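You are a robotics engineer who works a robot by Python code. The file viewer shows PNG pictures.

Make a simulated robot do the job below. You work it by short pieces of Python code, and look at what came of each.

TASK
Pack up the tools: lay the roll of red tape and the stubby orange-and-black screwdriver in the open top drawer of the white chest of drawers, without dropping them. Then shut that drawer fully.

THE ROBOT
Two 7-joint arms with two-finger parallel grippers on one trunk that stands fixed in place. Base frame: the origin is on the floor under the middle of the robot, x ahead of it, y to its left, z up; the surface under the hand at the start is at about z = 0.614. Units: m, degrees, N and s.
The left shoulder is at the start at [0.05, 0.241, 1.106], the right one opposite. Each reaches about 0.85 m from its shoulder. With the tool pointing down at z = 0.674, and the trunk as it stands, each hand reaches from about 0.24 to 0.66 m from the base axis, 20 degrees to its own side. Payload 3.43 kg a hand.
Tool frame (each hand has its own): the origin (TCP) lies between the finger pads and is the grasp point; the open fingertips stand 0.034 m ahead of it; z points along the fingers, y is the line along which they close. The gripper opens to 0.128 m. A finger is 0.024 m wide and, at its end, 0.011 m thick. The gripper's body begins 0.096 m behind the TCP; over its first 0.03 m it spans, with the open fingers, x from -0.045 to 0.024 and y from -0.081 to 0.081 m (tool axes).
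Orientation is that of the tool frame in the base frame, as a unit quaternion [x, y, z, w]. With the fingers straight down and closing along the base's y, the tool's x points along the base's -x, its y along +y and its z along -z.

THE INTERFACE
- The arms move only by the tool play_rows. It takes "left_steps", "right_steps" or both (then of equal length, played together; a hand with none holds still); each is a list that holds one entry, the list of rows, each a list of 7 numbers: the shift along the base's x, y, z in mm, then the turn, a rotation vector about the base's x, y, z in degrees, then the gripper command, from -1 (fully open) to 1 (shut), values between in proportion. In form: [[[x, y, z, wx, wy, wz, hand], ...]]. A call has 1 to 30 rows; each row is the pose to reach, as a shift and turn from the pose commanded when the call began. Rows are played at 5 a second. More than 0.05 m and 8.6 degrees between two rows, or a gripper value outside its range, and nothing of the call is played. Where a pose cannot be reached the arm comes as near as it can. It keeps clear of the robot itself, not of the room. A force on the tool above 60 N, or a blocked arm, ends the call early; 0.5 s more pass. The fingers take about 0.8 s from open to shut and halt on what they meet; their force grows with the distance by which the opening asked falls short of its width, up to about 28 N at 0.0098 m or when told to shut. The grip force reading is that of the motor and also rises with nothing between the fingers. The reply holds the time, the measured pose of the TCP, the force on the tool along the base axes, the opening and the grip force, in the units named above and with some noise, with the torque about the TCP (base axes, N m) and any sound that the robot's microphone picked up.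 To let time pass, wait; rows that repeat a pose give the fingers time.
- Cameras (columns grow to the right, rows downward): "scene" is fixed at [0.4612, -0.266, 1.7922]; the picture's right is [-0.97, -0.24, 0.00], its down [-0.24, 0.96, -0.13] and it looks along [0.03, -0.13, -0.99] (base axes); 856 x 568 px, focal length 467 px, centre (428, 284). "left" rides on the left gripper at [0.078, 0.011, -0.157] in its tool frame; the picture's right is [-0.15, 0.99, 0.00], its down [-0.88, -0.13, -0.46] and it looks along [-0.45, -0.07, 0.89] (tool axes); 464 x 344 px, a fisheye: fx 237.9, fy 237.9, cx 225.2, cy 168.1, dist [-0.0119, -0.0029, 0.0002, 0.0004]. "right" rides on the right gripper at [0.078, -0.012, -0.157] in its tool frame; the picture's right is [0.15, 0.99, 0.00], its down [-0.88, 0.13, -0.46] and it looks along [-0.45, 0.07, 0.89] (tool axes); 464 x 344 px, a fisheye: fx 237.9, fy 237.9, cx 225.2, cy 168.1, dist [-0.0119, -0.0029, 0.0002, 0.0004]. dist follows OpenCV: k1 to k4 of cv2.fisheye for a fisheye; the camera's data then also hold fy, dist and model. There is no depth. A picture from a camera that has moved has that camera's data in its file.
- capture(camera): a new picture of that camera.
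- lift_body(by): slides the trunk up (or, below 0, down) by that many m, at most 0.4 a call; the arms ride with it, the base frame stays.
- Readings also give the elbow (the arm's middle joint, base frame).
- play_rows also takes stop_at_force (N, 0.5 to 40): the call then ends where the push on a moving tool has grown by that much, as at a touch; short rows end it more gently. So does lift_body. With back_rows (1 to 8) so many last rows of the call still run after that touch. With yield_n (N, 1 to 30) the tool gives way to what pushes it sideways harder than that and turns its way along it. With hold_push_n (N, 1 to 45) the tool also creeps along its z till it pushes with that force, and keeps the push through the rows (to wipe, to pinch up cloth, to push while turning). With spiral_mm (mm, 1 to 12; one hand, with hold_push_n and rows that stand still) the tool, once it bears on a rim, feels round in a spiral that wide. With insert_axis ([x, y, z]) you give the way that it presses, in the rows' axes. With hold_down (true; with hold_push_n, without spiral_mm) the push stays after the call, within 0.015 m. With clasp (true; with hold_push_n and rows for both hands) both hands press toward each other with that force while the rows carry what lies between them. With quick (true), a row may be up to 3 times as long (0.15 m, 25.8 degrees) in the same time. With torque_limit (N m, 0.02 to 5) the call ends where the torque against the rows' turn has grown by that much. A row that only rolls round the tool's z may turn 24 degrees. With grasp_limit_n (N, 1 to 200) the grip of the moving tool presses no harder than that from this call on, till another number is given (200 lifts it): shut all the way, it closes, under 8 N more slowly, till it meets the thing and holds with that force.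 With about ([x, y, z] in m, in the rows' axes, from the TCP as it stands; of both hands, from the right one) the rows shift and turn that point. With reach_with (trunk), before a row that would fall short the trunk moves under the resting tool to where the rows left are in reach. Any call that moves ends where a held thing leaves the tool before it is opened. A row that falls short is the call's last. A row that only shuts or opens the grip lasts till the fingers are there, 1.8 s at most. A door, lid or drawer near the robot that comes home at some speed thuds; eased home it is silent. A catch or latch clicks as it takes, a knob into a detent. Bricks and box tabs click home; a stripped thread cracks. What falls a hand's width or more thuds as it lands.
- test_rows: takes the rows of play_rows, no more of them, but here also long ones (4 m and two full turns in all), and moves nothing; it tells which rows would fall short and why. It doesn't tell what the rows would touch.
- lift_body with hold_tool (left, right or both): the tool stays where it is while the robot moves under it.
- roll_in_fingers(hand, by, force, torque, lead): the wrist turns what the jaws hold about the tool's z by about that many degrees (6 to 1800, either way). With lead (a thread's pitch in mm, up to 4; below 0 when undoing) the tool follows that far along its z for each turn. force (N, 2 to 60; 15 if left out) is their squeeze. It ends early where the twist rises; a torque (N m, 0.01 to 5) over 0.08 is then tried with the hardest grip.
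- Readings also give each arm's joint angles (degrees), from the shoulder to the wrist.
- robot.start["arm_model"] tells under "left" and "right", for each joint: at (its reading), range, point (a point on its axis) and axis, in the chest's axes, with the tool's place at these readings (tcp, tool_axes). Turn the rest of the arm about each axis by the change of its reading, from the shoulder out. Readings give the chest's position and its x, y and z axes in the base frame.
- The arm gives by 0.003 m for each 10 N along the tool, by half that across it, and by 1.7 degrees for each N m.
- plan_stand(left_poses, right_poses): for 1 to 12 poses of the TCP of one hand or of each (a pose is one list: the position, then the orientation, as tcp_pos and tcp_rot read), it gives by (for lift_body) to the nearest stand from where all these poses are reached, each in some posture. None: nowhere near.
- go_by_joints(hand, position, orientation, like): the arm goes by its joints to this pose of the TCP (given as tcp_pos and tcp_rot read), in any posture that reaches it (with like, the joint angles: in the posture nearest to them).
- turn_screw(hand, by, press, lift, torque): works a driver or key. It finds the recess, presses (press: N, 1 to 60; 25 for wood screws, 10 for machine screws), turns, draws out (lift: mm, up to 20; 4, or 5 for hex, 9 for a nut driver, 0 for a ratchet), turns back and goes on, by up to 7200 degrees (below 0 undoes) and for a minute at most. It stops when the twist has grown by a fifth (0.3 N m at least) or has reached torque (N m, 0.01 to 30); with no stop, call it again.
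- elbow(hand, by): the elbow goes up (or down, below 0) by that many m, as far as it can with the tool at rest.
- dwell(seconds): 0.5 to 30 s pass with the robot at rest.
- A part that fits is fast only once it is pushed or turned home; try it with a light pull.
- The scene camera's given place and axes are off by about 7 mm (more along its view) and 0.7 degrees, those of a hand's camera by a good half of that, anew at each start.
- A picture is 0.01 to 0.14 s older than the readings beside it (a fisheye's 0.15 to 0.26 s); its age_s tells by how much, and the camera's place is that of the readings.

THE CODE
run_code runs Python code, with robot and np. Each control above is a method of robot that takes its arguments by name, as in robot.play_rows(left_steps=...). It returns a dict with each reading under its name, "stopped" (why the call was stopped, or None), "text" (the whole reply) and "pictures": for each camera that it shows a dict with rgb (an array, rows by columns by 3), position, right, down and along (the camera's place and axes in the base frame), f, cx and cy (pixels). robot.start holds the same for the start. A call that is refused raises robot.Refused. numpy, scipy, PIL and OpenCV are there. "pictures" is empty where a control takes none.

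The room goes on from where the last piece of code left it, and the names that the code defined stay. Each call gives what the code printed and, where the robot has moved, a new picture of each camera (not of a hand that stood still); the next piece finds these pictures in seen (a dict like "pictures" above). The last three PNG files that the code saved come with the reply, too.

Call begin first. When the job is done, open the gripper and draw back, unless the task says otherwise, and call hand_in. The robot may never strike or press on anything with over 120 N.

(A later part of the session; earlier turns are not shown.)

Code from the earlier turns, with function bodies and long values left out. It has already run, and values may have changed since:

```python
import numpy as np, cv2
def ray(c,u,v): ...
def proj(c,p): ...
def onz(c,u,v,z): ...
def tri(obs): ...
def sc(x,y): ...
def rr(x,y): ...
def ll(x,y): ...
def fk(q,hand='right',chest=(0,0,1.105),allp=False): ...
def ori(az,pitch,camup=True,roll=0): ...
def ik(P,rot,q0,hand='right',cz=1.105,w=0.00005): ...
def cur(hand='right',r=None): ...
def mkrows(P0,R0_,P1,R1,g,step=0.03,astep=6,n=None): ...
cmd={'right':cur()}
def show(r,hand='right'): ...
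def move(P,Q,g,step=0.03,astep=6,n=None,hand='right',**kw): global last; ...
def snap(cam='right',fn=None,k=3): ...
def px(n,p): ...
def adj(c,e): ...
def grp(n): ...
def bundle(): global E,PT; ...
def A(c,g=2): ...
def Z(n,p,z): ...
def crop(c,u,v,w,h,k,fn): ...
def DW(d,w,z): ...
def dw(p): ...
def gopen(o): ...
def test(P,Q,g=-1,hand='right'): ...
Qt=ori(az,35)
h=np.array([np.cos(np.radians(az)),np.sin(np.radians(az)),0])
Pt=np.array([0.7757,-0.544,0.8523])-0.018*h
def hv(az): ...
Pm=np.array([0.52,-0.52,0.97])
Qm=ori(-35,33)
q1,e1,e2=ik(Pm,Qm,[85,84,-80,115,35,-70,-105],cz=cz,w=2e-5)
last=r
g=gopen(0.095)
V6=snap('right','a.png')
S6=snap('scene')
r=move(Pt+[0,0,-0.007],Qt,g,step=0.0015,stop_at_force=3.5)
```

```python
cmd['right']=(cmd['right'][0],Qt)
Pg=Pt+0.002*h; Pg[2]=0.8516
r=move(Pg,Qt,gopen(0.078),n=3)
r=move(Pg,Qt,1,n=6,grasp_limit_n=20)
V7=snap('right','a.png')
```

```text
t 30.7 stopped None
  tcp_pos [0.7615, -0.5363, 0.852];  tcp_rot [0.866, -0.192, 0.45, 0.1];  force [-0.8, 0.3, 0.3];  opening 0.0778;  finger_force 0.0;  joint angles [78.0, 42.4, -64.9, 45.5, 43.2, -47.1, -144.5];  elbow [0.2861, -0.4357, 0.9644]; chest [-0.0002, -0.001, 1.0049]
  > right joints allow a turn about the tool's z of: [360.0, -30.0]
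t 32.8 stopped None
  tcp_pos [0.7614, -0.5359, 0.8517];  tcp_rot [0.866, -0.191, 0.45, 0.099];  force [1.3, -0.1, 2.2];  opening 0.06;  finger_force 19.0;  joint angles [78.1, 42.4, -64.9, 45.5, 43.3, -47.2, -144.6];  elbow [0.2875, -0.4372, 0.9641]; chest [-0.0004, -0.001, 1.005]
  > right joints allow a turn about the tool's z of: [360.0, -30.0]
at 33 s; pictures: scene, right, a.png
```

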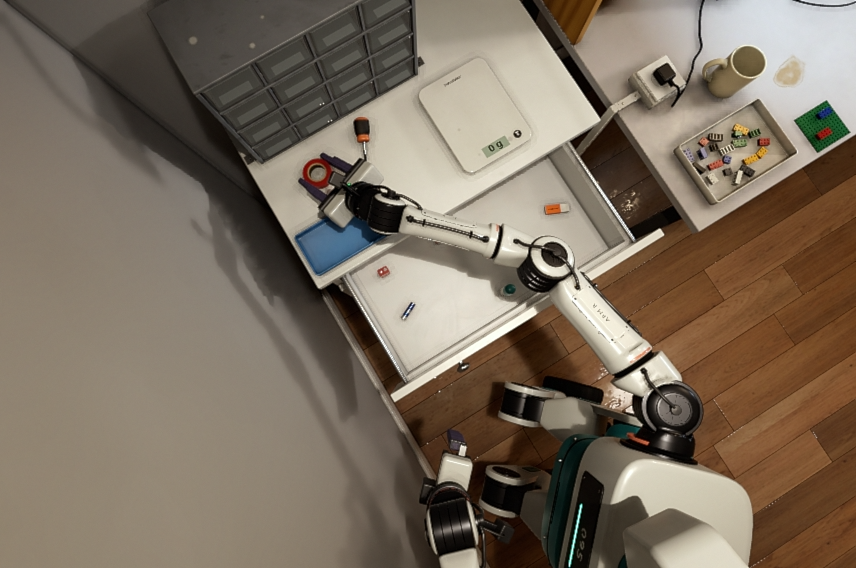

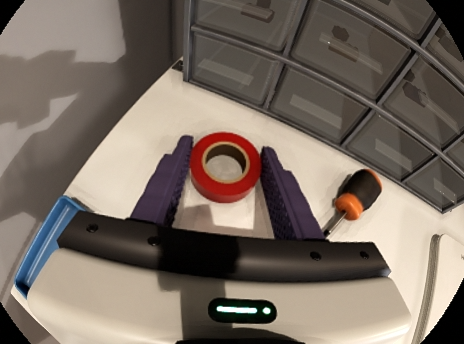

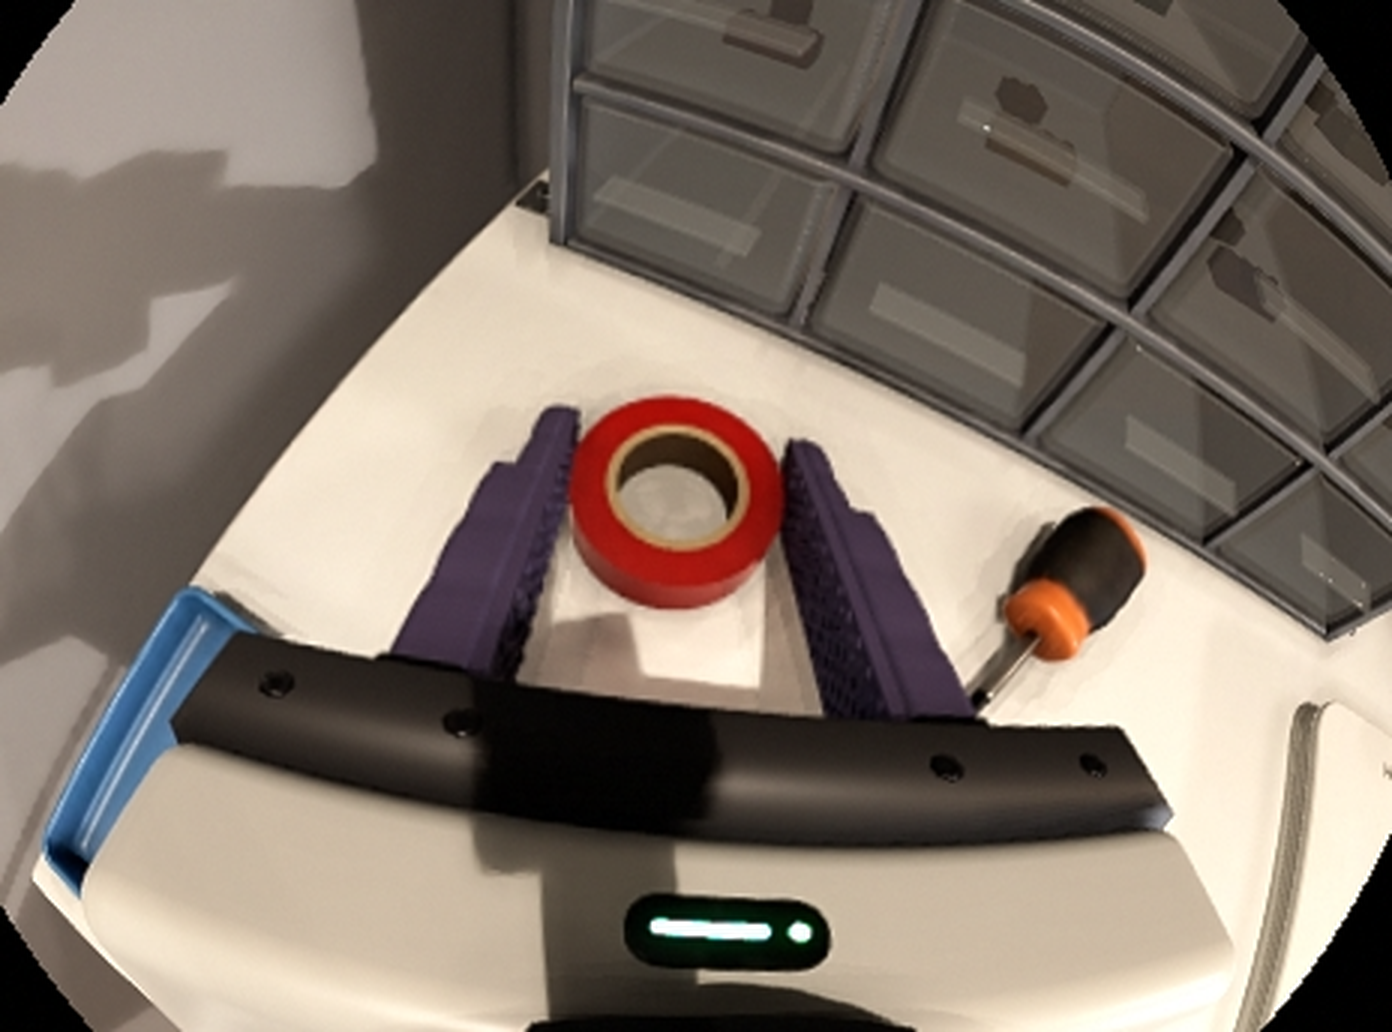

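```python
r=move(Pg+[0,0,0.012],Qt,1,step=0.004)
r=move(Pg+[0,0,0.04]-0.01*h,Qt,1,step=0.008)
V8=snap('right','a.png')
```

```text
t 33.9 stopped None
  tcp_pos [0.7621, -0.5358, 0.8636];  tcp_rot [0.866, -0.191, 0.45, 0.099];  force [-0.3, -0.7, 0.2];  opening 0.06;  finger_force 18.3;  joint angles [79.2, 42.6, -64.6, 45.8, 43.7, -48.5, -145.4];  elbow [0.2886, -0.4393, 0.9661]; chest [-0.0002, -0.0011, 1.005]
  > right joints allow a turn about the tool's z of: [360.0, -30.0]
t 35.0 stopped None
  tcp_pos [0.7531, -0.5317, 0.8908];  tcp_rot [0.866, -0.191, 0.45, 0.099];  force [0.4, -0.2, 0.4];  opening 0.06;  finger_force 18.5;  joint angles [80.7, 45.0, -64.1, 51.3, 43.5, -52.9, -144.3];  elbow [0.2819, -0.4457, 0.9771]; chest [-0.0003, -0.0011, 1.005]
  > right joints allow a turn about the tool's z of: [360.0, -30.0]
at 35 s; pictures: scene, right, a.png
```

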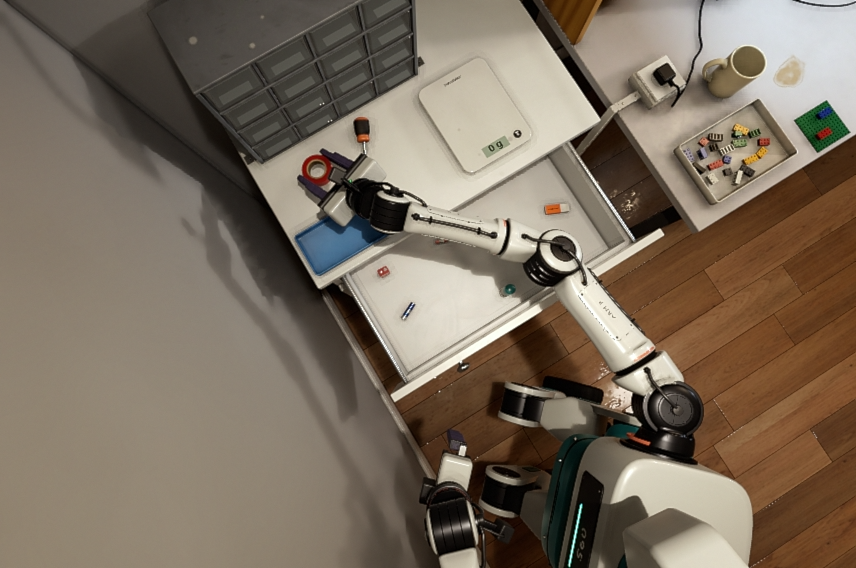

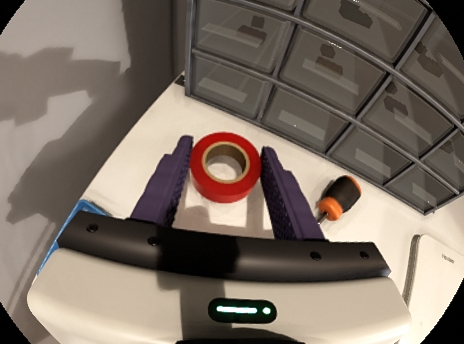

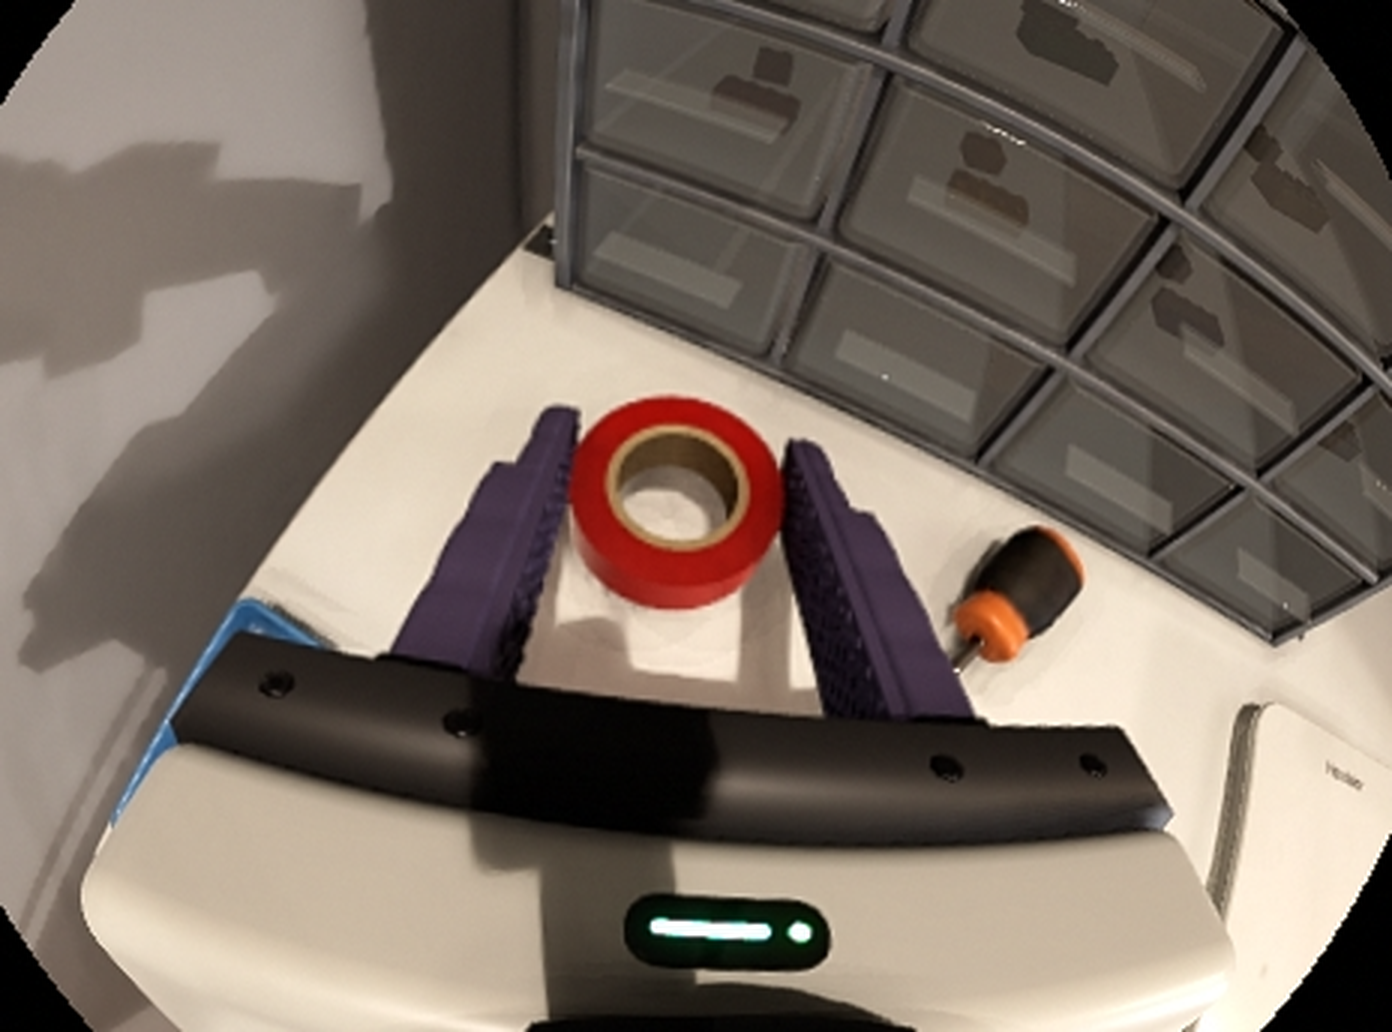

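```python
Cm=DW(0.78,-0.012,0)
Qp=ori(-42,35); Pp=Cm-0.016*hv(-42); Pp[2]=0.8516
test(Pp+[0,0,0.045],Qp,1)
r=move(Pp+[0,0,0.045],Qp,1,step=0.014)
r=move(Pp+[0,0,0.008],Qp,1,step=0.008)
r=move(Pp+[0,0,-0.004],Qp,1,step=0.001,stop_at_force=3)
V9=snap('right','a.png')
```

```text
every row is in reach
t 38.7 stopped None
  tcp_pos [0.5306, -0.5511, 0.8958];  tcp_rot [0.828, -0.32, 0.429, 0.166];  force [0.7, 0.0, -0.2];  opening 0.06;  finger_force 18.4;  joint angles [68.6, 80.7, -61.2, 109.8, 37.9, -79.1, -108.4];  elbow [0.1149, -0.5404, 0.9907]; chest [-0.0001, -0.0012, 1.0049]
  > right joints allow a turn about the tool's z of: [360.0, -60.0]
t 40.0 stopped None
  tcp_pos [0.5309, -0.5505, 0.8598];  tcp_rot [0.829, -0.319, 0.43, 0.165];  force [0.4, -0.3, -0.8];  opening 0.06;  finger_force 18.8;  joint angles [64.4, 80.9, -63.5, 109.9, 34.1, -75.3, -103.8];  elbow [0.1152, -0.5416, 0.9818]; chest [-0.0001, -0.0012, 1.005]
  > right joints allow a turn about the tool's z of: [280.0, -70.0]
t 43.0 stopped stopped in row 13 (right hand): the force on the tool changed by as much as was asked; the commanded pose now lies on the row's line, as far along as the tool got
  tcp_pos [0.5299, -0.5498, 0.8526];  tcp_rot [0.828, -0.319, 0.431, 0.166];  force [0.4, 0.5, 0.7];  opening 0.06;  finger_force 18.1;  joint angles [63.4, 81.1, -64.0, 110.2, 33.0, -74.5, -102.5];  elbow [0.1117, -0.5461, 0.9828]; chest [-0.0002, -0.0011, 1.0049]
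  > right joints allow a turn about the tool's z of: [280.0, -70.0]
  > stopped in row 13 (right hand): the force on the tool changed by as much as was asked; the commanded pose now lies on the row's line, as far along as the tool got
at 43 s; pictures: scene, right, a.png
```

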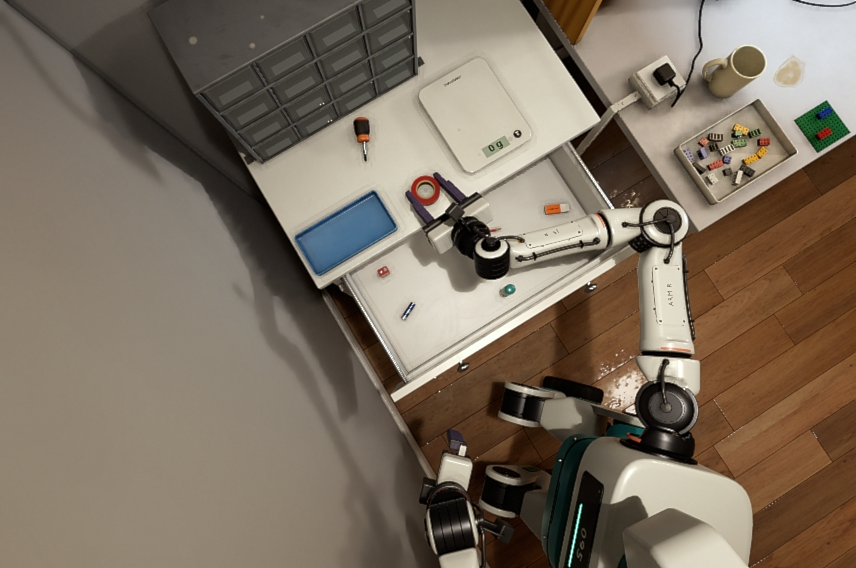

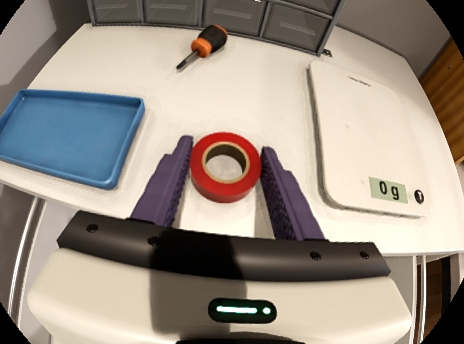

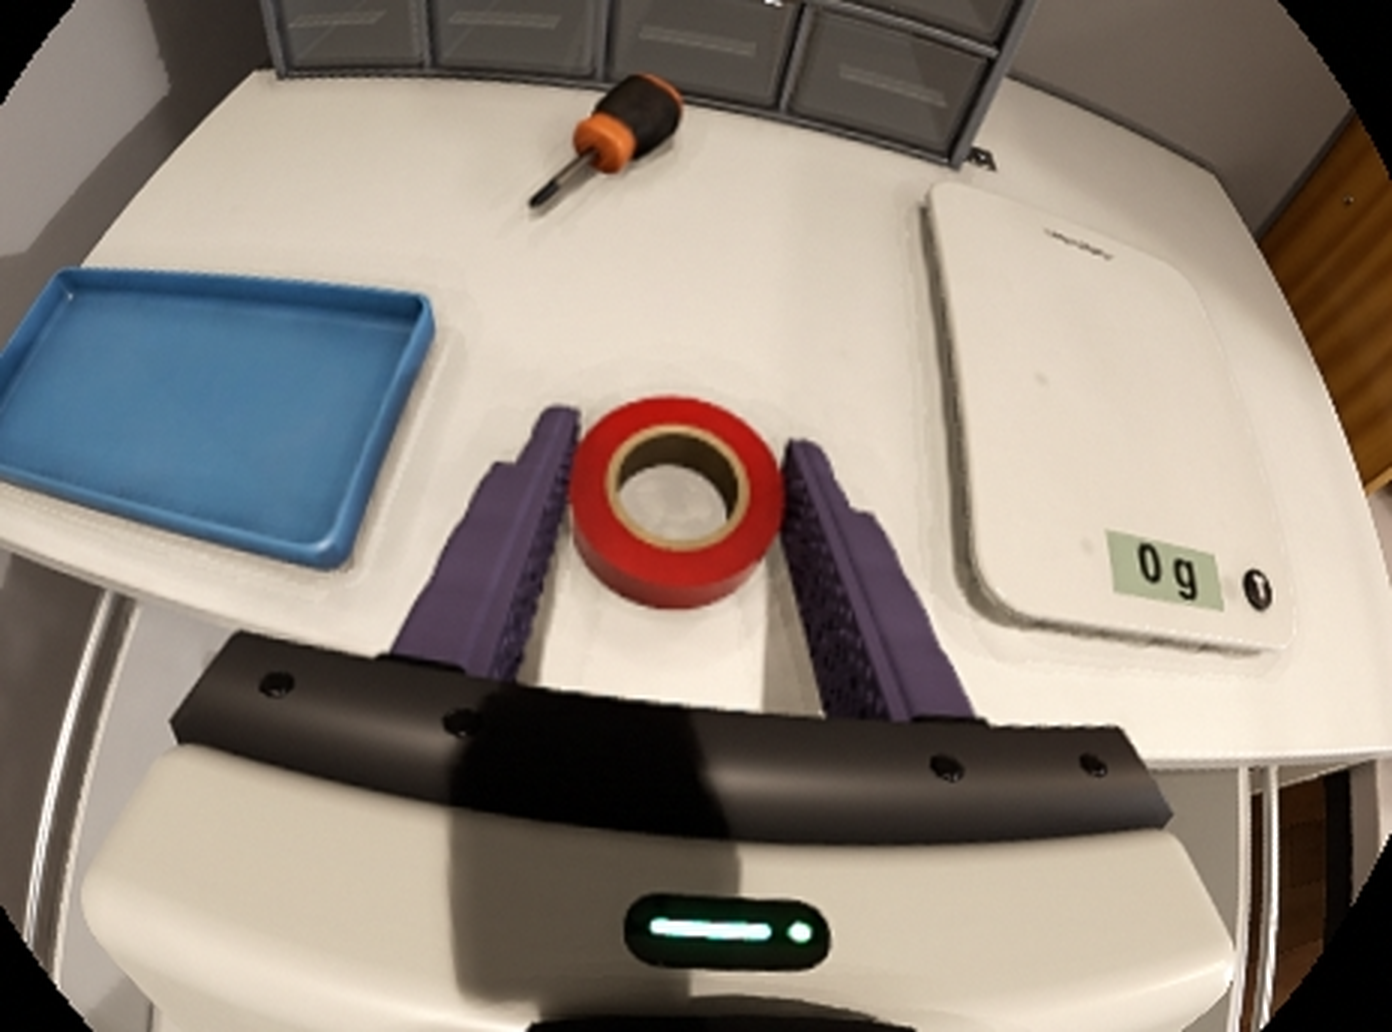

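```python
g=gopen(0.092)
cmd['right']=(cmd['right'][0],Qp)
r=move(cmd['right'][0],Qp,g,n=5)
r=move(cmd['right'][0]+[0,0,0.04],Qp,g,step=0.012)
Q2=ori(-45,72); P2=Cm-0.008*hv(-45); P2[2]=0.858
test(P2+[0,0,0.035],Q2,g)
r=move(P2+[0,0,0.035],Q2,g,astep=4)
robot.dwell(seconds=0.5)
V10=snap('right','a.png')
def redc(c,z,box=None):
    im=c['rgb'].astype(int); m=(im[...,0]>100)&(im[...,0]>2.8*im[...,1])&(im[...,0]>2.8*im[...,2])
    n,lab,st,ce=cv2.connectedComponentsWithStats(m.astype(np.uint8)); i=1+np.argmax(st[1:,4])
    cs,hi=cv2.findContours((lab==i).astype(np.uint8),cv2.RETR_CCOMP,cv2.CHAIN_APPROX_NONE)
    inner=[x for x,hh in zip(cs,hi[0]) if hh[3]>=0]
    x=max(inner,key=len)[:,0,:]
    pts=np.array([onz(A(c),u,v,z) for u,v in x])[:,:2]
    M=np.c_[2*pts,np.ones(len(pts))]; a=np.linalg.lstsq(M,(pts**2).sum(1),rcond=None)[0]
    return np.r_[a[:2],z],np.sqrt(a[2]+a[0]**2+a[1]**2)
print(redc(V10,0.839),Cm)
```

```text
t 44.5 stopped None
  tcp_pos [0.5299, -0.5498, 0.8526];  tcp_rot [0.828, -0.319, 0.431, 0.166];  force [0.0, 1.0, 0.2];  opening 0.0922;  finger_force 0.1;  joint angles [63.4, 81.1, -64.0, 110.2, 33.0, -74.5, -102.5];  elbow [0.1166, -0.546, 0.9826]; chest [-0.0002, -0.0011, 1.005]
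  > right joints allow a turn about the tool's z of: [280.0, -70.0]
t 45.8 stopped None
  tcp_pos [0.5303, -0.5491, 0.8929];  tcp_rot [0.828, -0.319, 0.431, 0.166];  force [0.5, -0.6, 0.0];  opening 0.0922;  finger_force 0.1;  joint angles [67.1, 80.9, -60.6, 110.3, 37.1, -78.8, -107.6];  elbow [0.1165, -0.5422, 0.9883]; chest [-0.0002, -0.0011, 1.0049]
  > right joints allow a turn about the tool's z of: [360.0, -60.0]
every row is in reach
t 48.2 stopped None
  tcp_pos [0.5348, -0.5566, 0.8932];  tcp_rot [0.913, -0.378, 0.143, 0.06];  force [0.2, -0.5, -0.1];  opening 0.0922;  finger_force 0.2;  joint angles [82.3, 61.9, -55.1, 70.4, 62.4, -102.8, -135.3];  elbow [0.2076, -0.5068, 0.998]; chest [-0.0002, -0.0011, 1.005]
  > right joints allow a turn about the tool's z of: [310.0, -40.0]
Traceback (most recent call last):
  File "code20", line 20, in <module>
    print(redc(V10,0.839),Cm)
          ~~~~^^^^^^^^^^^
  File "code20", line 16, in redc
    x=max(inner,key=len)[:,0,:]
      ~~~^^^^^^^^^^^^^^^
ValueError: max() iterable argument is empty
at 49 s; pictures: scene, right, a.png
```

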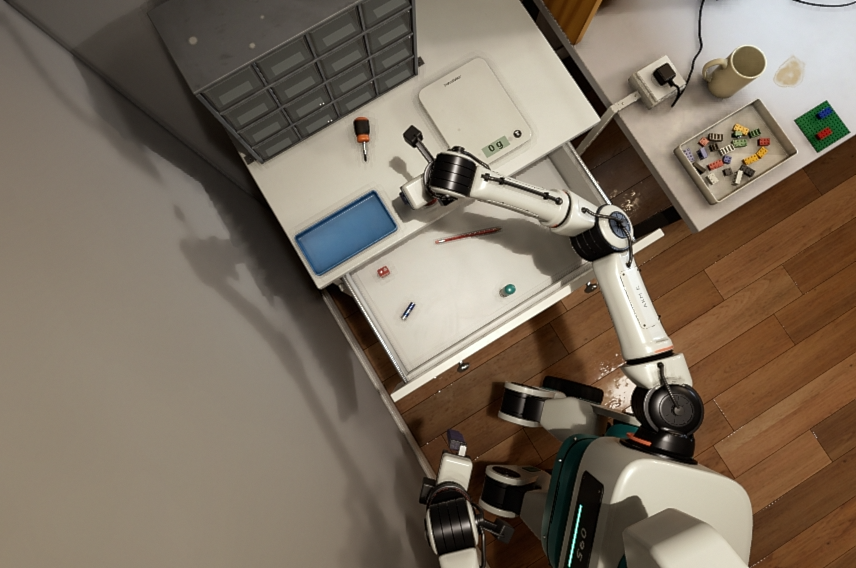

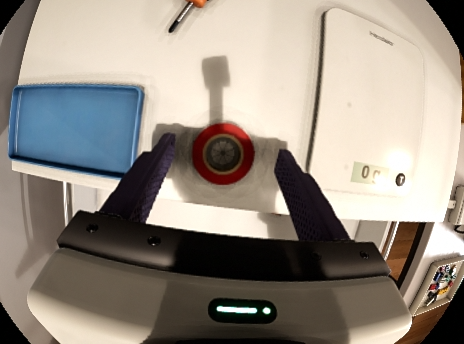

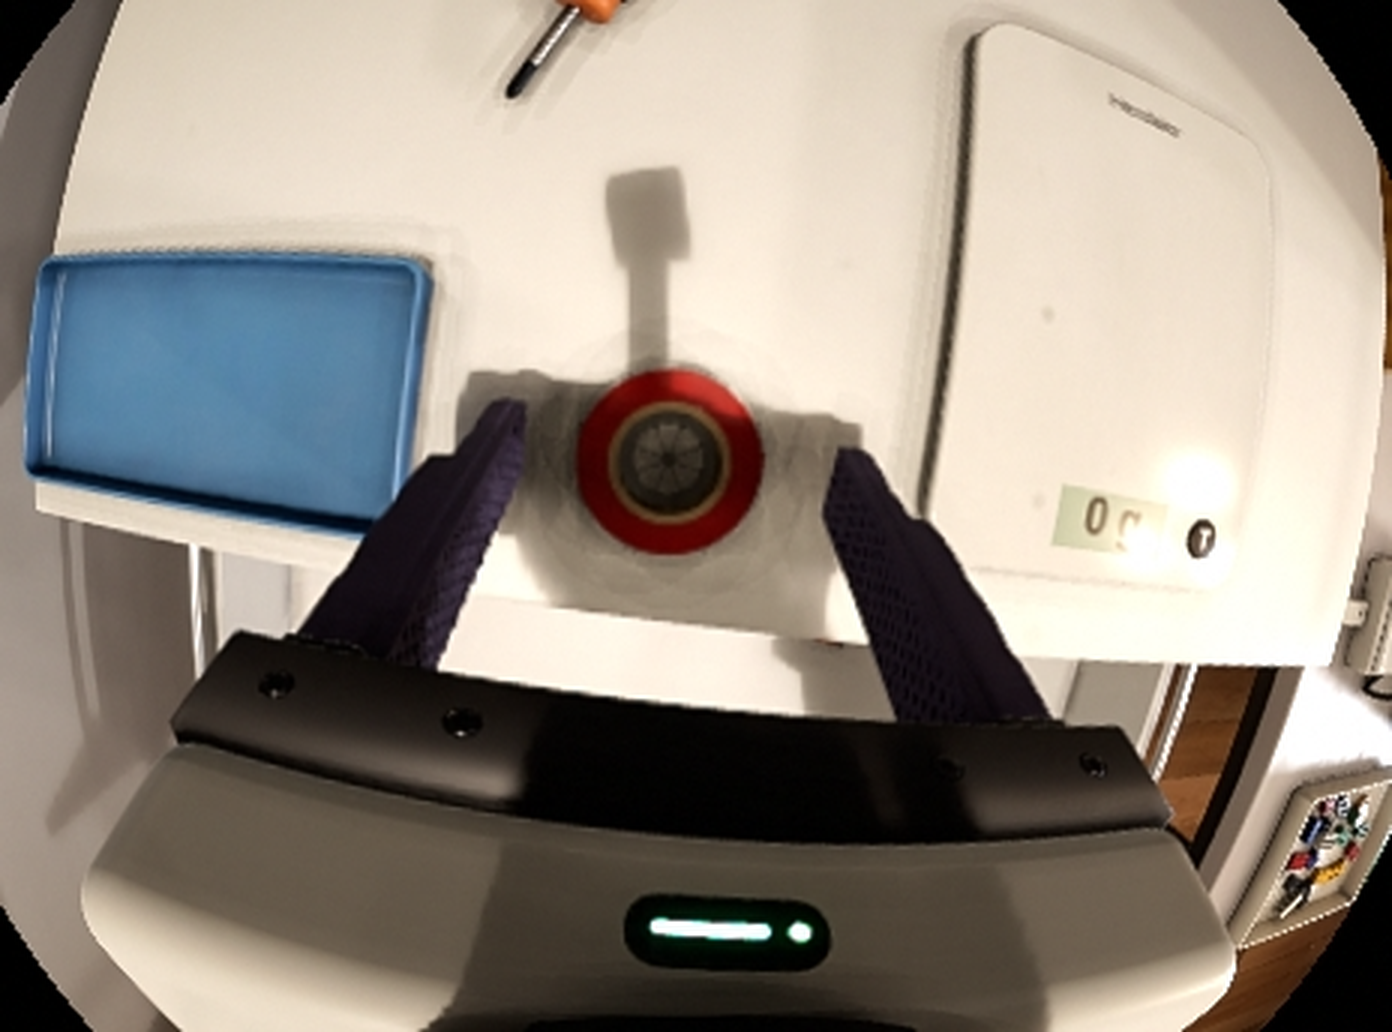

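```python
def Zc(c,p,z,g=2): return onz(adj(c,E[g]),(p[0]+.5)/3-.5,(p[1]+.5)/3-.5,z)
C=Zc(V10,(670,463),0.839); print(C,Cm)
assert np.linalg.norm(C[:2]-Cm[:2])<0.006
P2=C-0.008*hv(-45); P2[2]=0.858
r=move(P2+[0,0,0.01],Q2,g,step=0.008)
r=move(P2,Q2,gopen(0.08),step=0.002,stop_at_force=4)
if not r['stopped']:
    r=move(P2,Q2,1,n=6,grasp_limit_n=20)
    V11=snap('right','a.png')
```

```text
[ 0.54071429 -0.56084133  0.839     ] [ 0.5410728 -0.5619432  0.       ]
t 49.8 stopped None
  tcp_pos [0.5347, -0.5546, 0.8668];  tcp_rot [0.913, -0.378, 0.143, 0.061];  force [-0.2, -0.2, -0.2];  opening 0.0922;  finger_force 0.0;  joint angles [78.3, 63.5, -55.1, 73.1, 63.2, -99.7, -133.3];  elbow [0.1999, -0.5112, 0.9876]; chest [-0.0002, -0.0011, 1.005]
  > right joints allow a turn about the tool's z of: [320.0, -40.0]
t 51.4 stopped None
  tcp_pos [0.5349, -0.556, 0.8553];  tcp_rot [0.913, -0.378, 0.143, 0.061];  force [0.2, 0.5, 1.2];  opening 0.0802;  finger_force 0.0;  joint angles [77.1, 63.7, -55.2, 73.1, 63.2, -98.3, -133.1];  elbow [0.1994, -0.513, 0.9815]; chest [-0.0002, -0.0011, 1.005]
  > right joints allow a turn about the tool's z of: [320.0, -40.0]
t 54.4 stopped None
  tcp_pos [0.535, -0.5558, 0.8552];  tcp_rot [0.913, -0.378, 0.143, 0.061];  force [-0.1, -0.3, 0.4];  opening 0.0593;  finger_force 18.7;  joint angles [77.0, 63.7, -55.2, 73.1, 63.2, -98.3, -133.1];  elbow [0.1994, -0.513, 0.9815]; chest [-0.0002, -0.0011, 1.005]
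  > right joints allow a turn about the tool's z of: [320.0, -40.0]
at 54 s; pictures: scene, right, a.png
```

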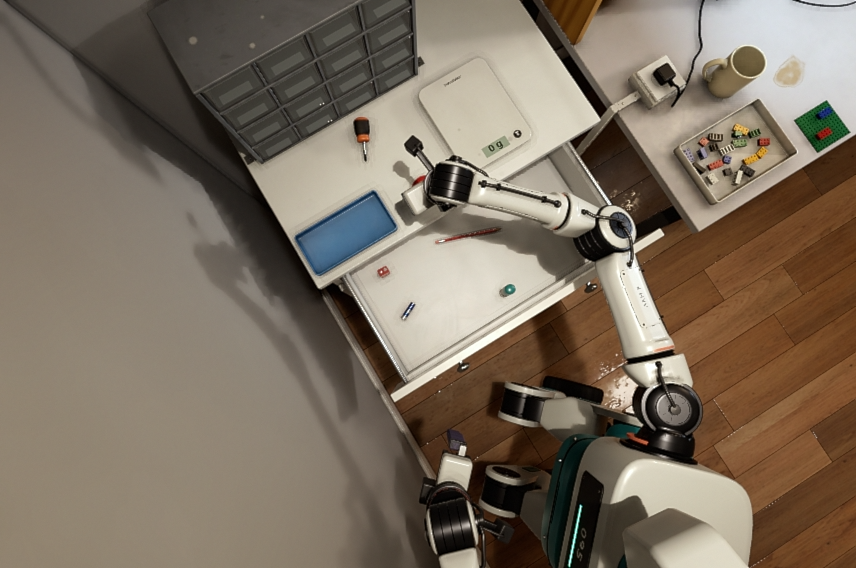

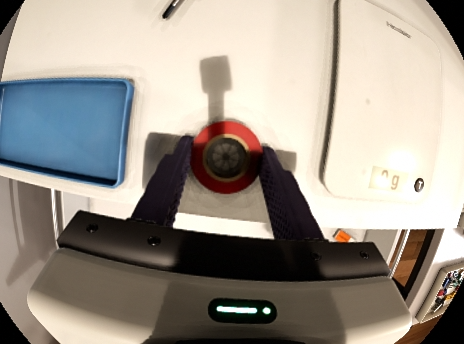

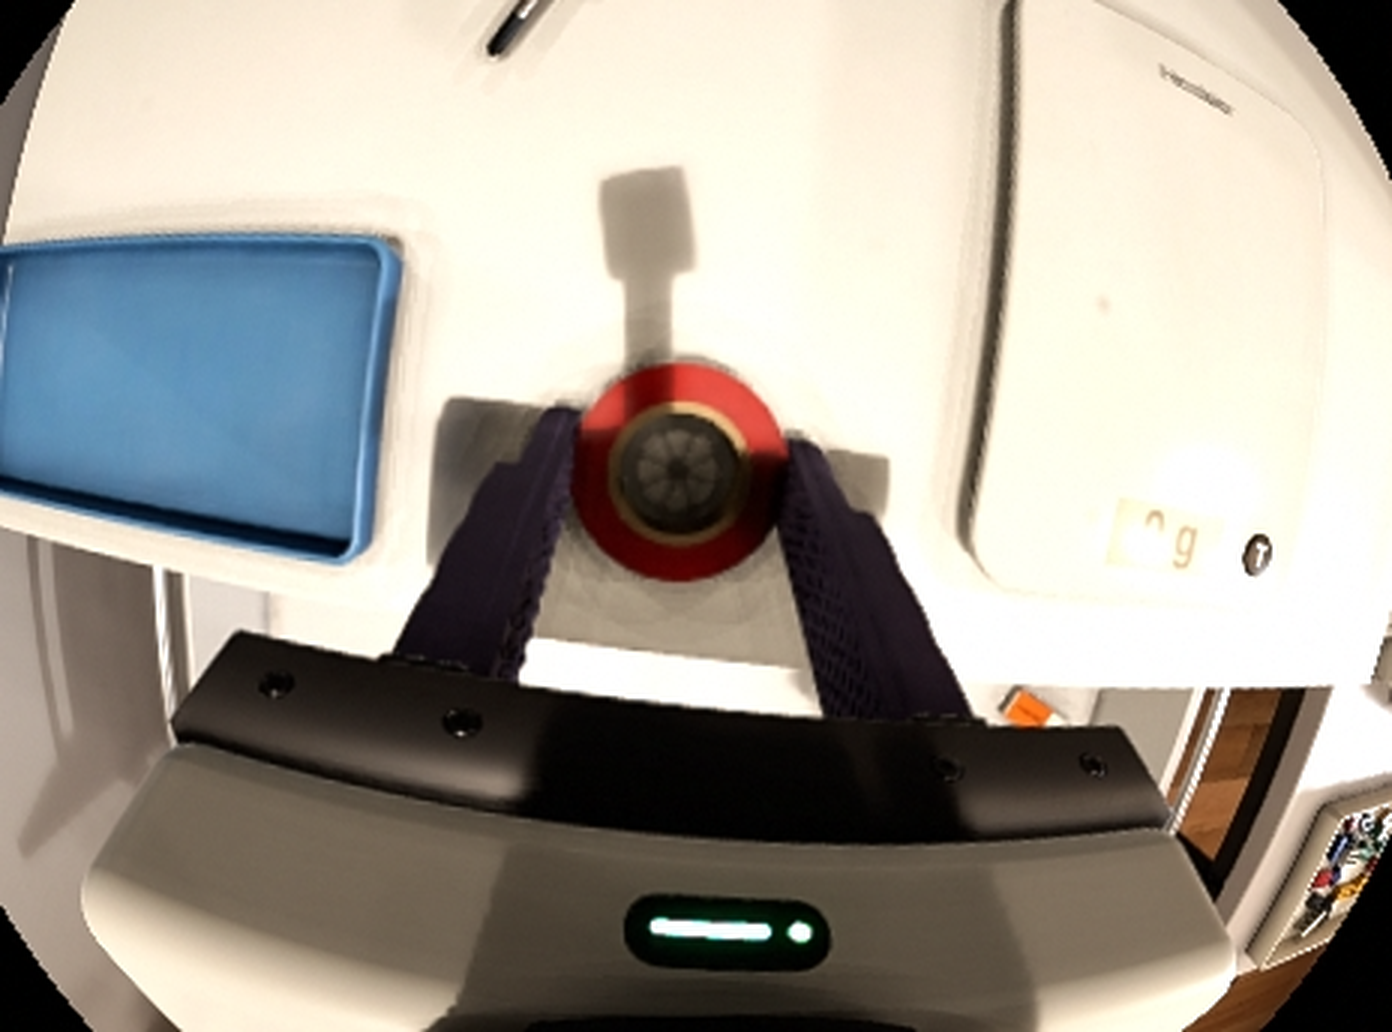

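```python
zg=last['right_tcp_pos'][2]; print('tcp above surface',zg-0.820)
r=move(P2+[0,0,0.035],Q2,1,step=0.007)
cmd['right']=(cur()[0],Q2)
Pd=DW(0.60,0.045,0.612+zg-0.820)
test(np.r_[Pd[:2],0.89],Q2,1)
r=move(np.r_[Pd[:2],0.89],Q2,1,step=0.015)
test(Pd,Q2,1)
robot.dwell(seconds=0.5)
V12=snap('right','a.png')
```

```text
tcp above surface 0.03520000000000001
t 56.0 stopped None
  tcp_pos [0.5362, -0.5571, 0.8919];  tcp_rot [0.913, -0.378, 0.143, 0.061];  force [0.1, 0.3, 0.6];  opening 0.0593;  finger_force 18.9;  joint angles [81.9, 61.8, -54.5, 70.4, 62.0, -102.8, -135.3];  elbow [0.2115, -0.5037, 0.995]; chest [-0.0002, -0.0011, 1.0049]
  > right joints allow a turn about the tool's z of: [310.0, -40.0]
every row is in reach
t 59.6 stopped None
  tcp_pos [0.4537, -0.3945, 0.8927];  tcp_rot [0.912, -0.378, 0.144, 0.06];  force [0.0, -0.6, -0.3];  opening 0.0593;  finger_force 19.3;  joint angles [84.3, 67.0, -61.8, 110.0, 76.8, -110.8, -98.5];  elbow [0.19, -0.5199, 1.0027]; chest [-0.0003, -0.001, 1.0047]
  > right joints allow a turn about the tool's z of: [270.0, -70.0]
every row is in reach
at 60 s; pictures: scene, right, a.png
```

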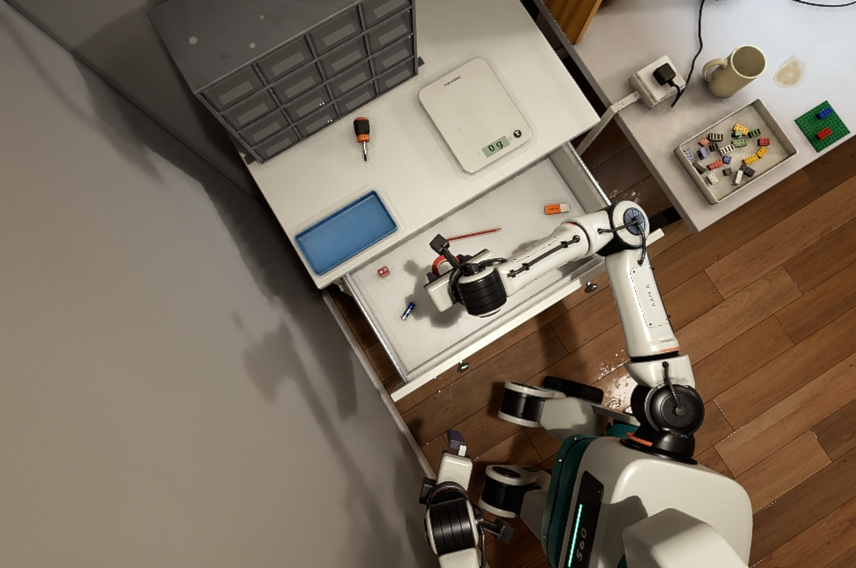

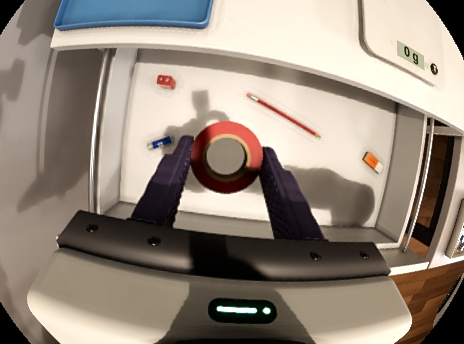

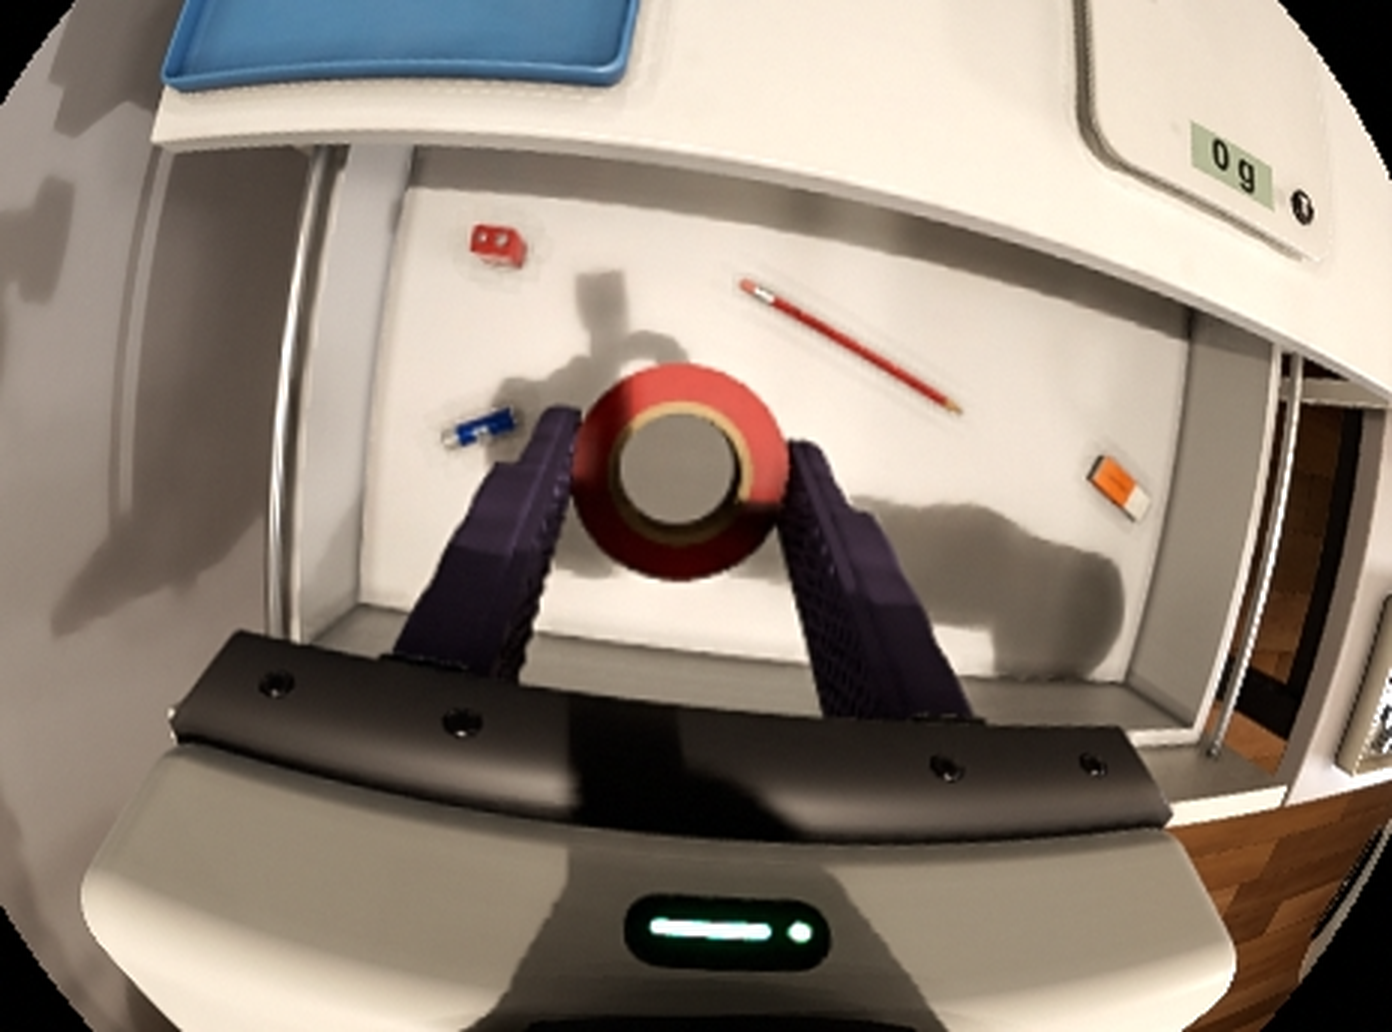

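```python
r=move(np.r_[Pd[:2],0.76],Q2,1,step=0.013)
print(dw(r['right_elbow']))
assert r['right_elbow'][2]>0.93
r=move(np.r_[Pd[:2],0.69],Q2,1,step=0.008,stop_at_force=6)
print(dw(r['right_elbow']))
V13=snap('right','a.png')
```

```text
t 62.6 stopped None
  tcp_pos [0.4526, -0.3924, 0.7588];  tcp_rot [0.912, -0.378, 0.143, 0.06];  force [0.9, 0.3, -0.7];  opening 0.0593;  finger_force 18.5;  joint angles [68.0, 70.2, -68.4, 113.6, 65.7, -92.6, -94.1];  elbow [0.1664, -0.5256, 0.9654]; chest [-0.0002, -0.0011, 1.0049]
  > right joints allow a turn about the tool's z of: [270.0, -80.0]
[ 0.4902 -0.2523  0.9654]
t 65.8 stopped None
  tcp_pos [0.4529, -0.3929, 0.6892];  tcp_rot [0.912, -0.378, 0.143, 0.06];  force [-0.3, -0.1, 0.1];  opening 0.0593;  finger_force 18.2;  joint angles [60.5, 68.9, -72.1, 111.2, 58.9, -83.8, -91.9];  elbow [0.1644, -0.524, 0.9466]; chest [-0.0002, -0.0011, 1.0049]
  > right joints allow a turn about the tool's z of: [270.0, -80.0]
[ 0.4877 -0.2526  0.9466]
at 66 s; pictures: scene, right, a.png
```

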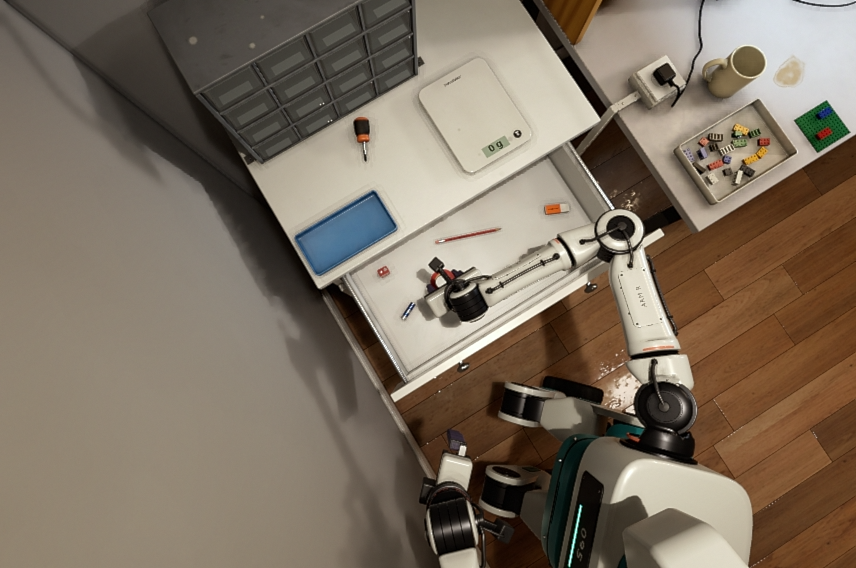

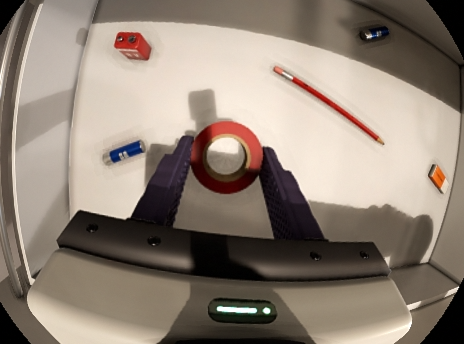

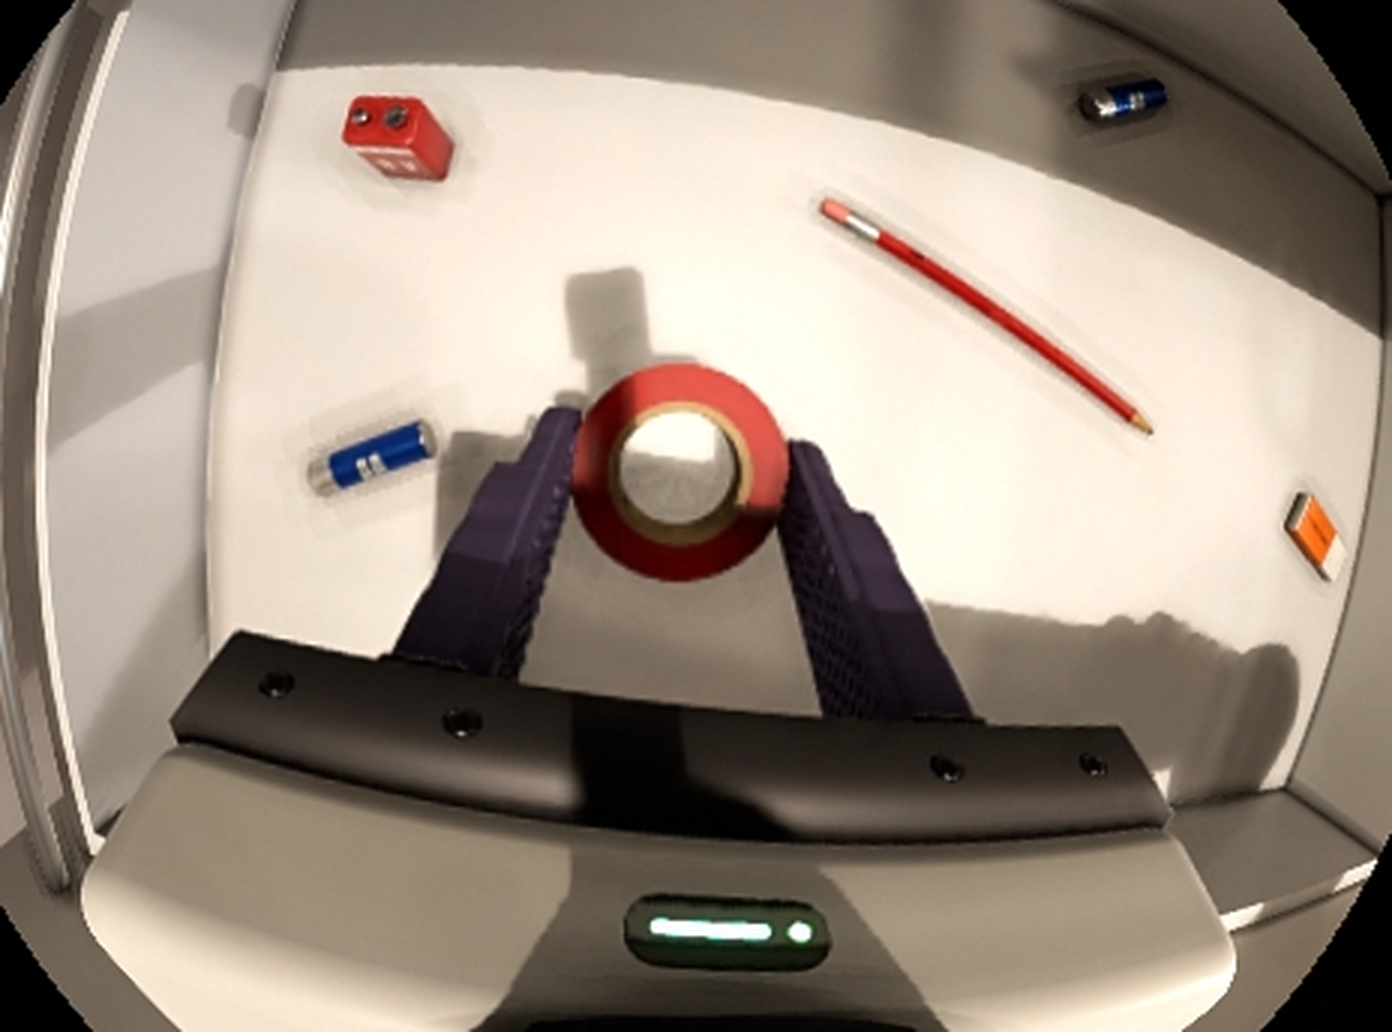

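```python
r=move(np.r_[Pd[:2],0.660],Q2,1,step=0.004,stop_at_force=4)
if not r['stopped']:
    r=move(np.r_[Pd[:2],0.635],Q2,1,step=0.001,stop_at_force=3)
r=robot.dwell(seconds=0.6); show(r)
```

```text
t 67.7 stopped None
  tcp_pos [0.453, -0.3926, 0.6601];  tcp_rot [0.912, -0.378, 0.143, 0.06];  force [0.6, -0.2, -0.6];  opening 0.0593;  finger_force 18.3;  joint angles [58.6, 67.8, -75.2, 109.3, 56.0, -79.7, -90.5];  elbow [0.1684, -0.5192, 0.9438]; chest [-0.0006, -0.0003, 1.0061]
  > right joints allow a turn about the tool's z of: [350.0, -80.0]
t 70.8 stopped stopped in row 13 (right hand): the force on the tool changed by as much as was asked; the commanded pose now lies on the row's line, as far along as the tool got
  tcp_pos [0.4538, -0.3936, 0.6512];  tcp_rot [0.912, -0.378, 0.143, 0.06];  force [0.4, 0.0, 0.3];  opening 0.0593;  finger_force 18.5;  joint angles [57.7, 67.4, -75.5, 108.4, 55.2, -78.6, -90.4];  elbow [0.169, -0.5194, 0.9397]; chest [-0.0006, -0.0003, 1.0061]
  > right joints allow a turn about the tool's z of: [350.0, -80.0]
  > stopped in row 13 (right hand): the force on the tool changed by as much as was asked; the commanded pose now lies on the row's line, as far along as the tool got
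t 71.4 stopped None
  tcp_pos [0.4538, -0.3936, 0.6512];  tcp_rot [0.912, -0.378, 0.143, 0.06];  force [0.3, 0.2, -0.7];  opening 0.0593;  finger_force 18.5;  joint angles [57.7, 67.4, -75.5, 108.4, 55.2, -78.6, -90.4];  elbow [0.169, -0.5194, 0.9397]; chest [-0.0006, -0.0003, 1.0061]
at 71 s; pictures: scene, right
```

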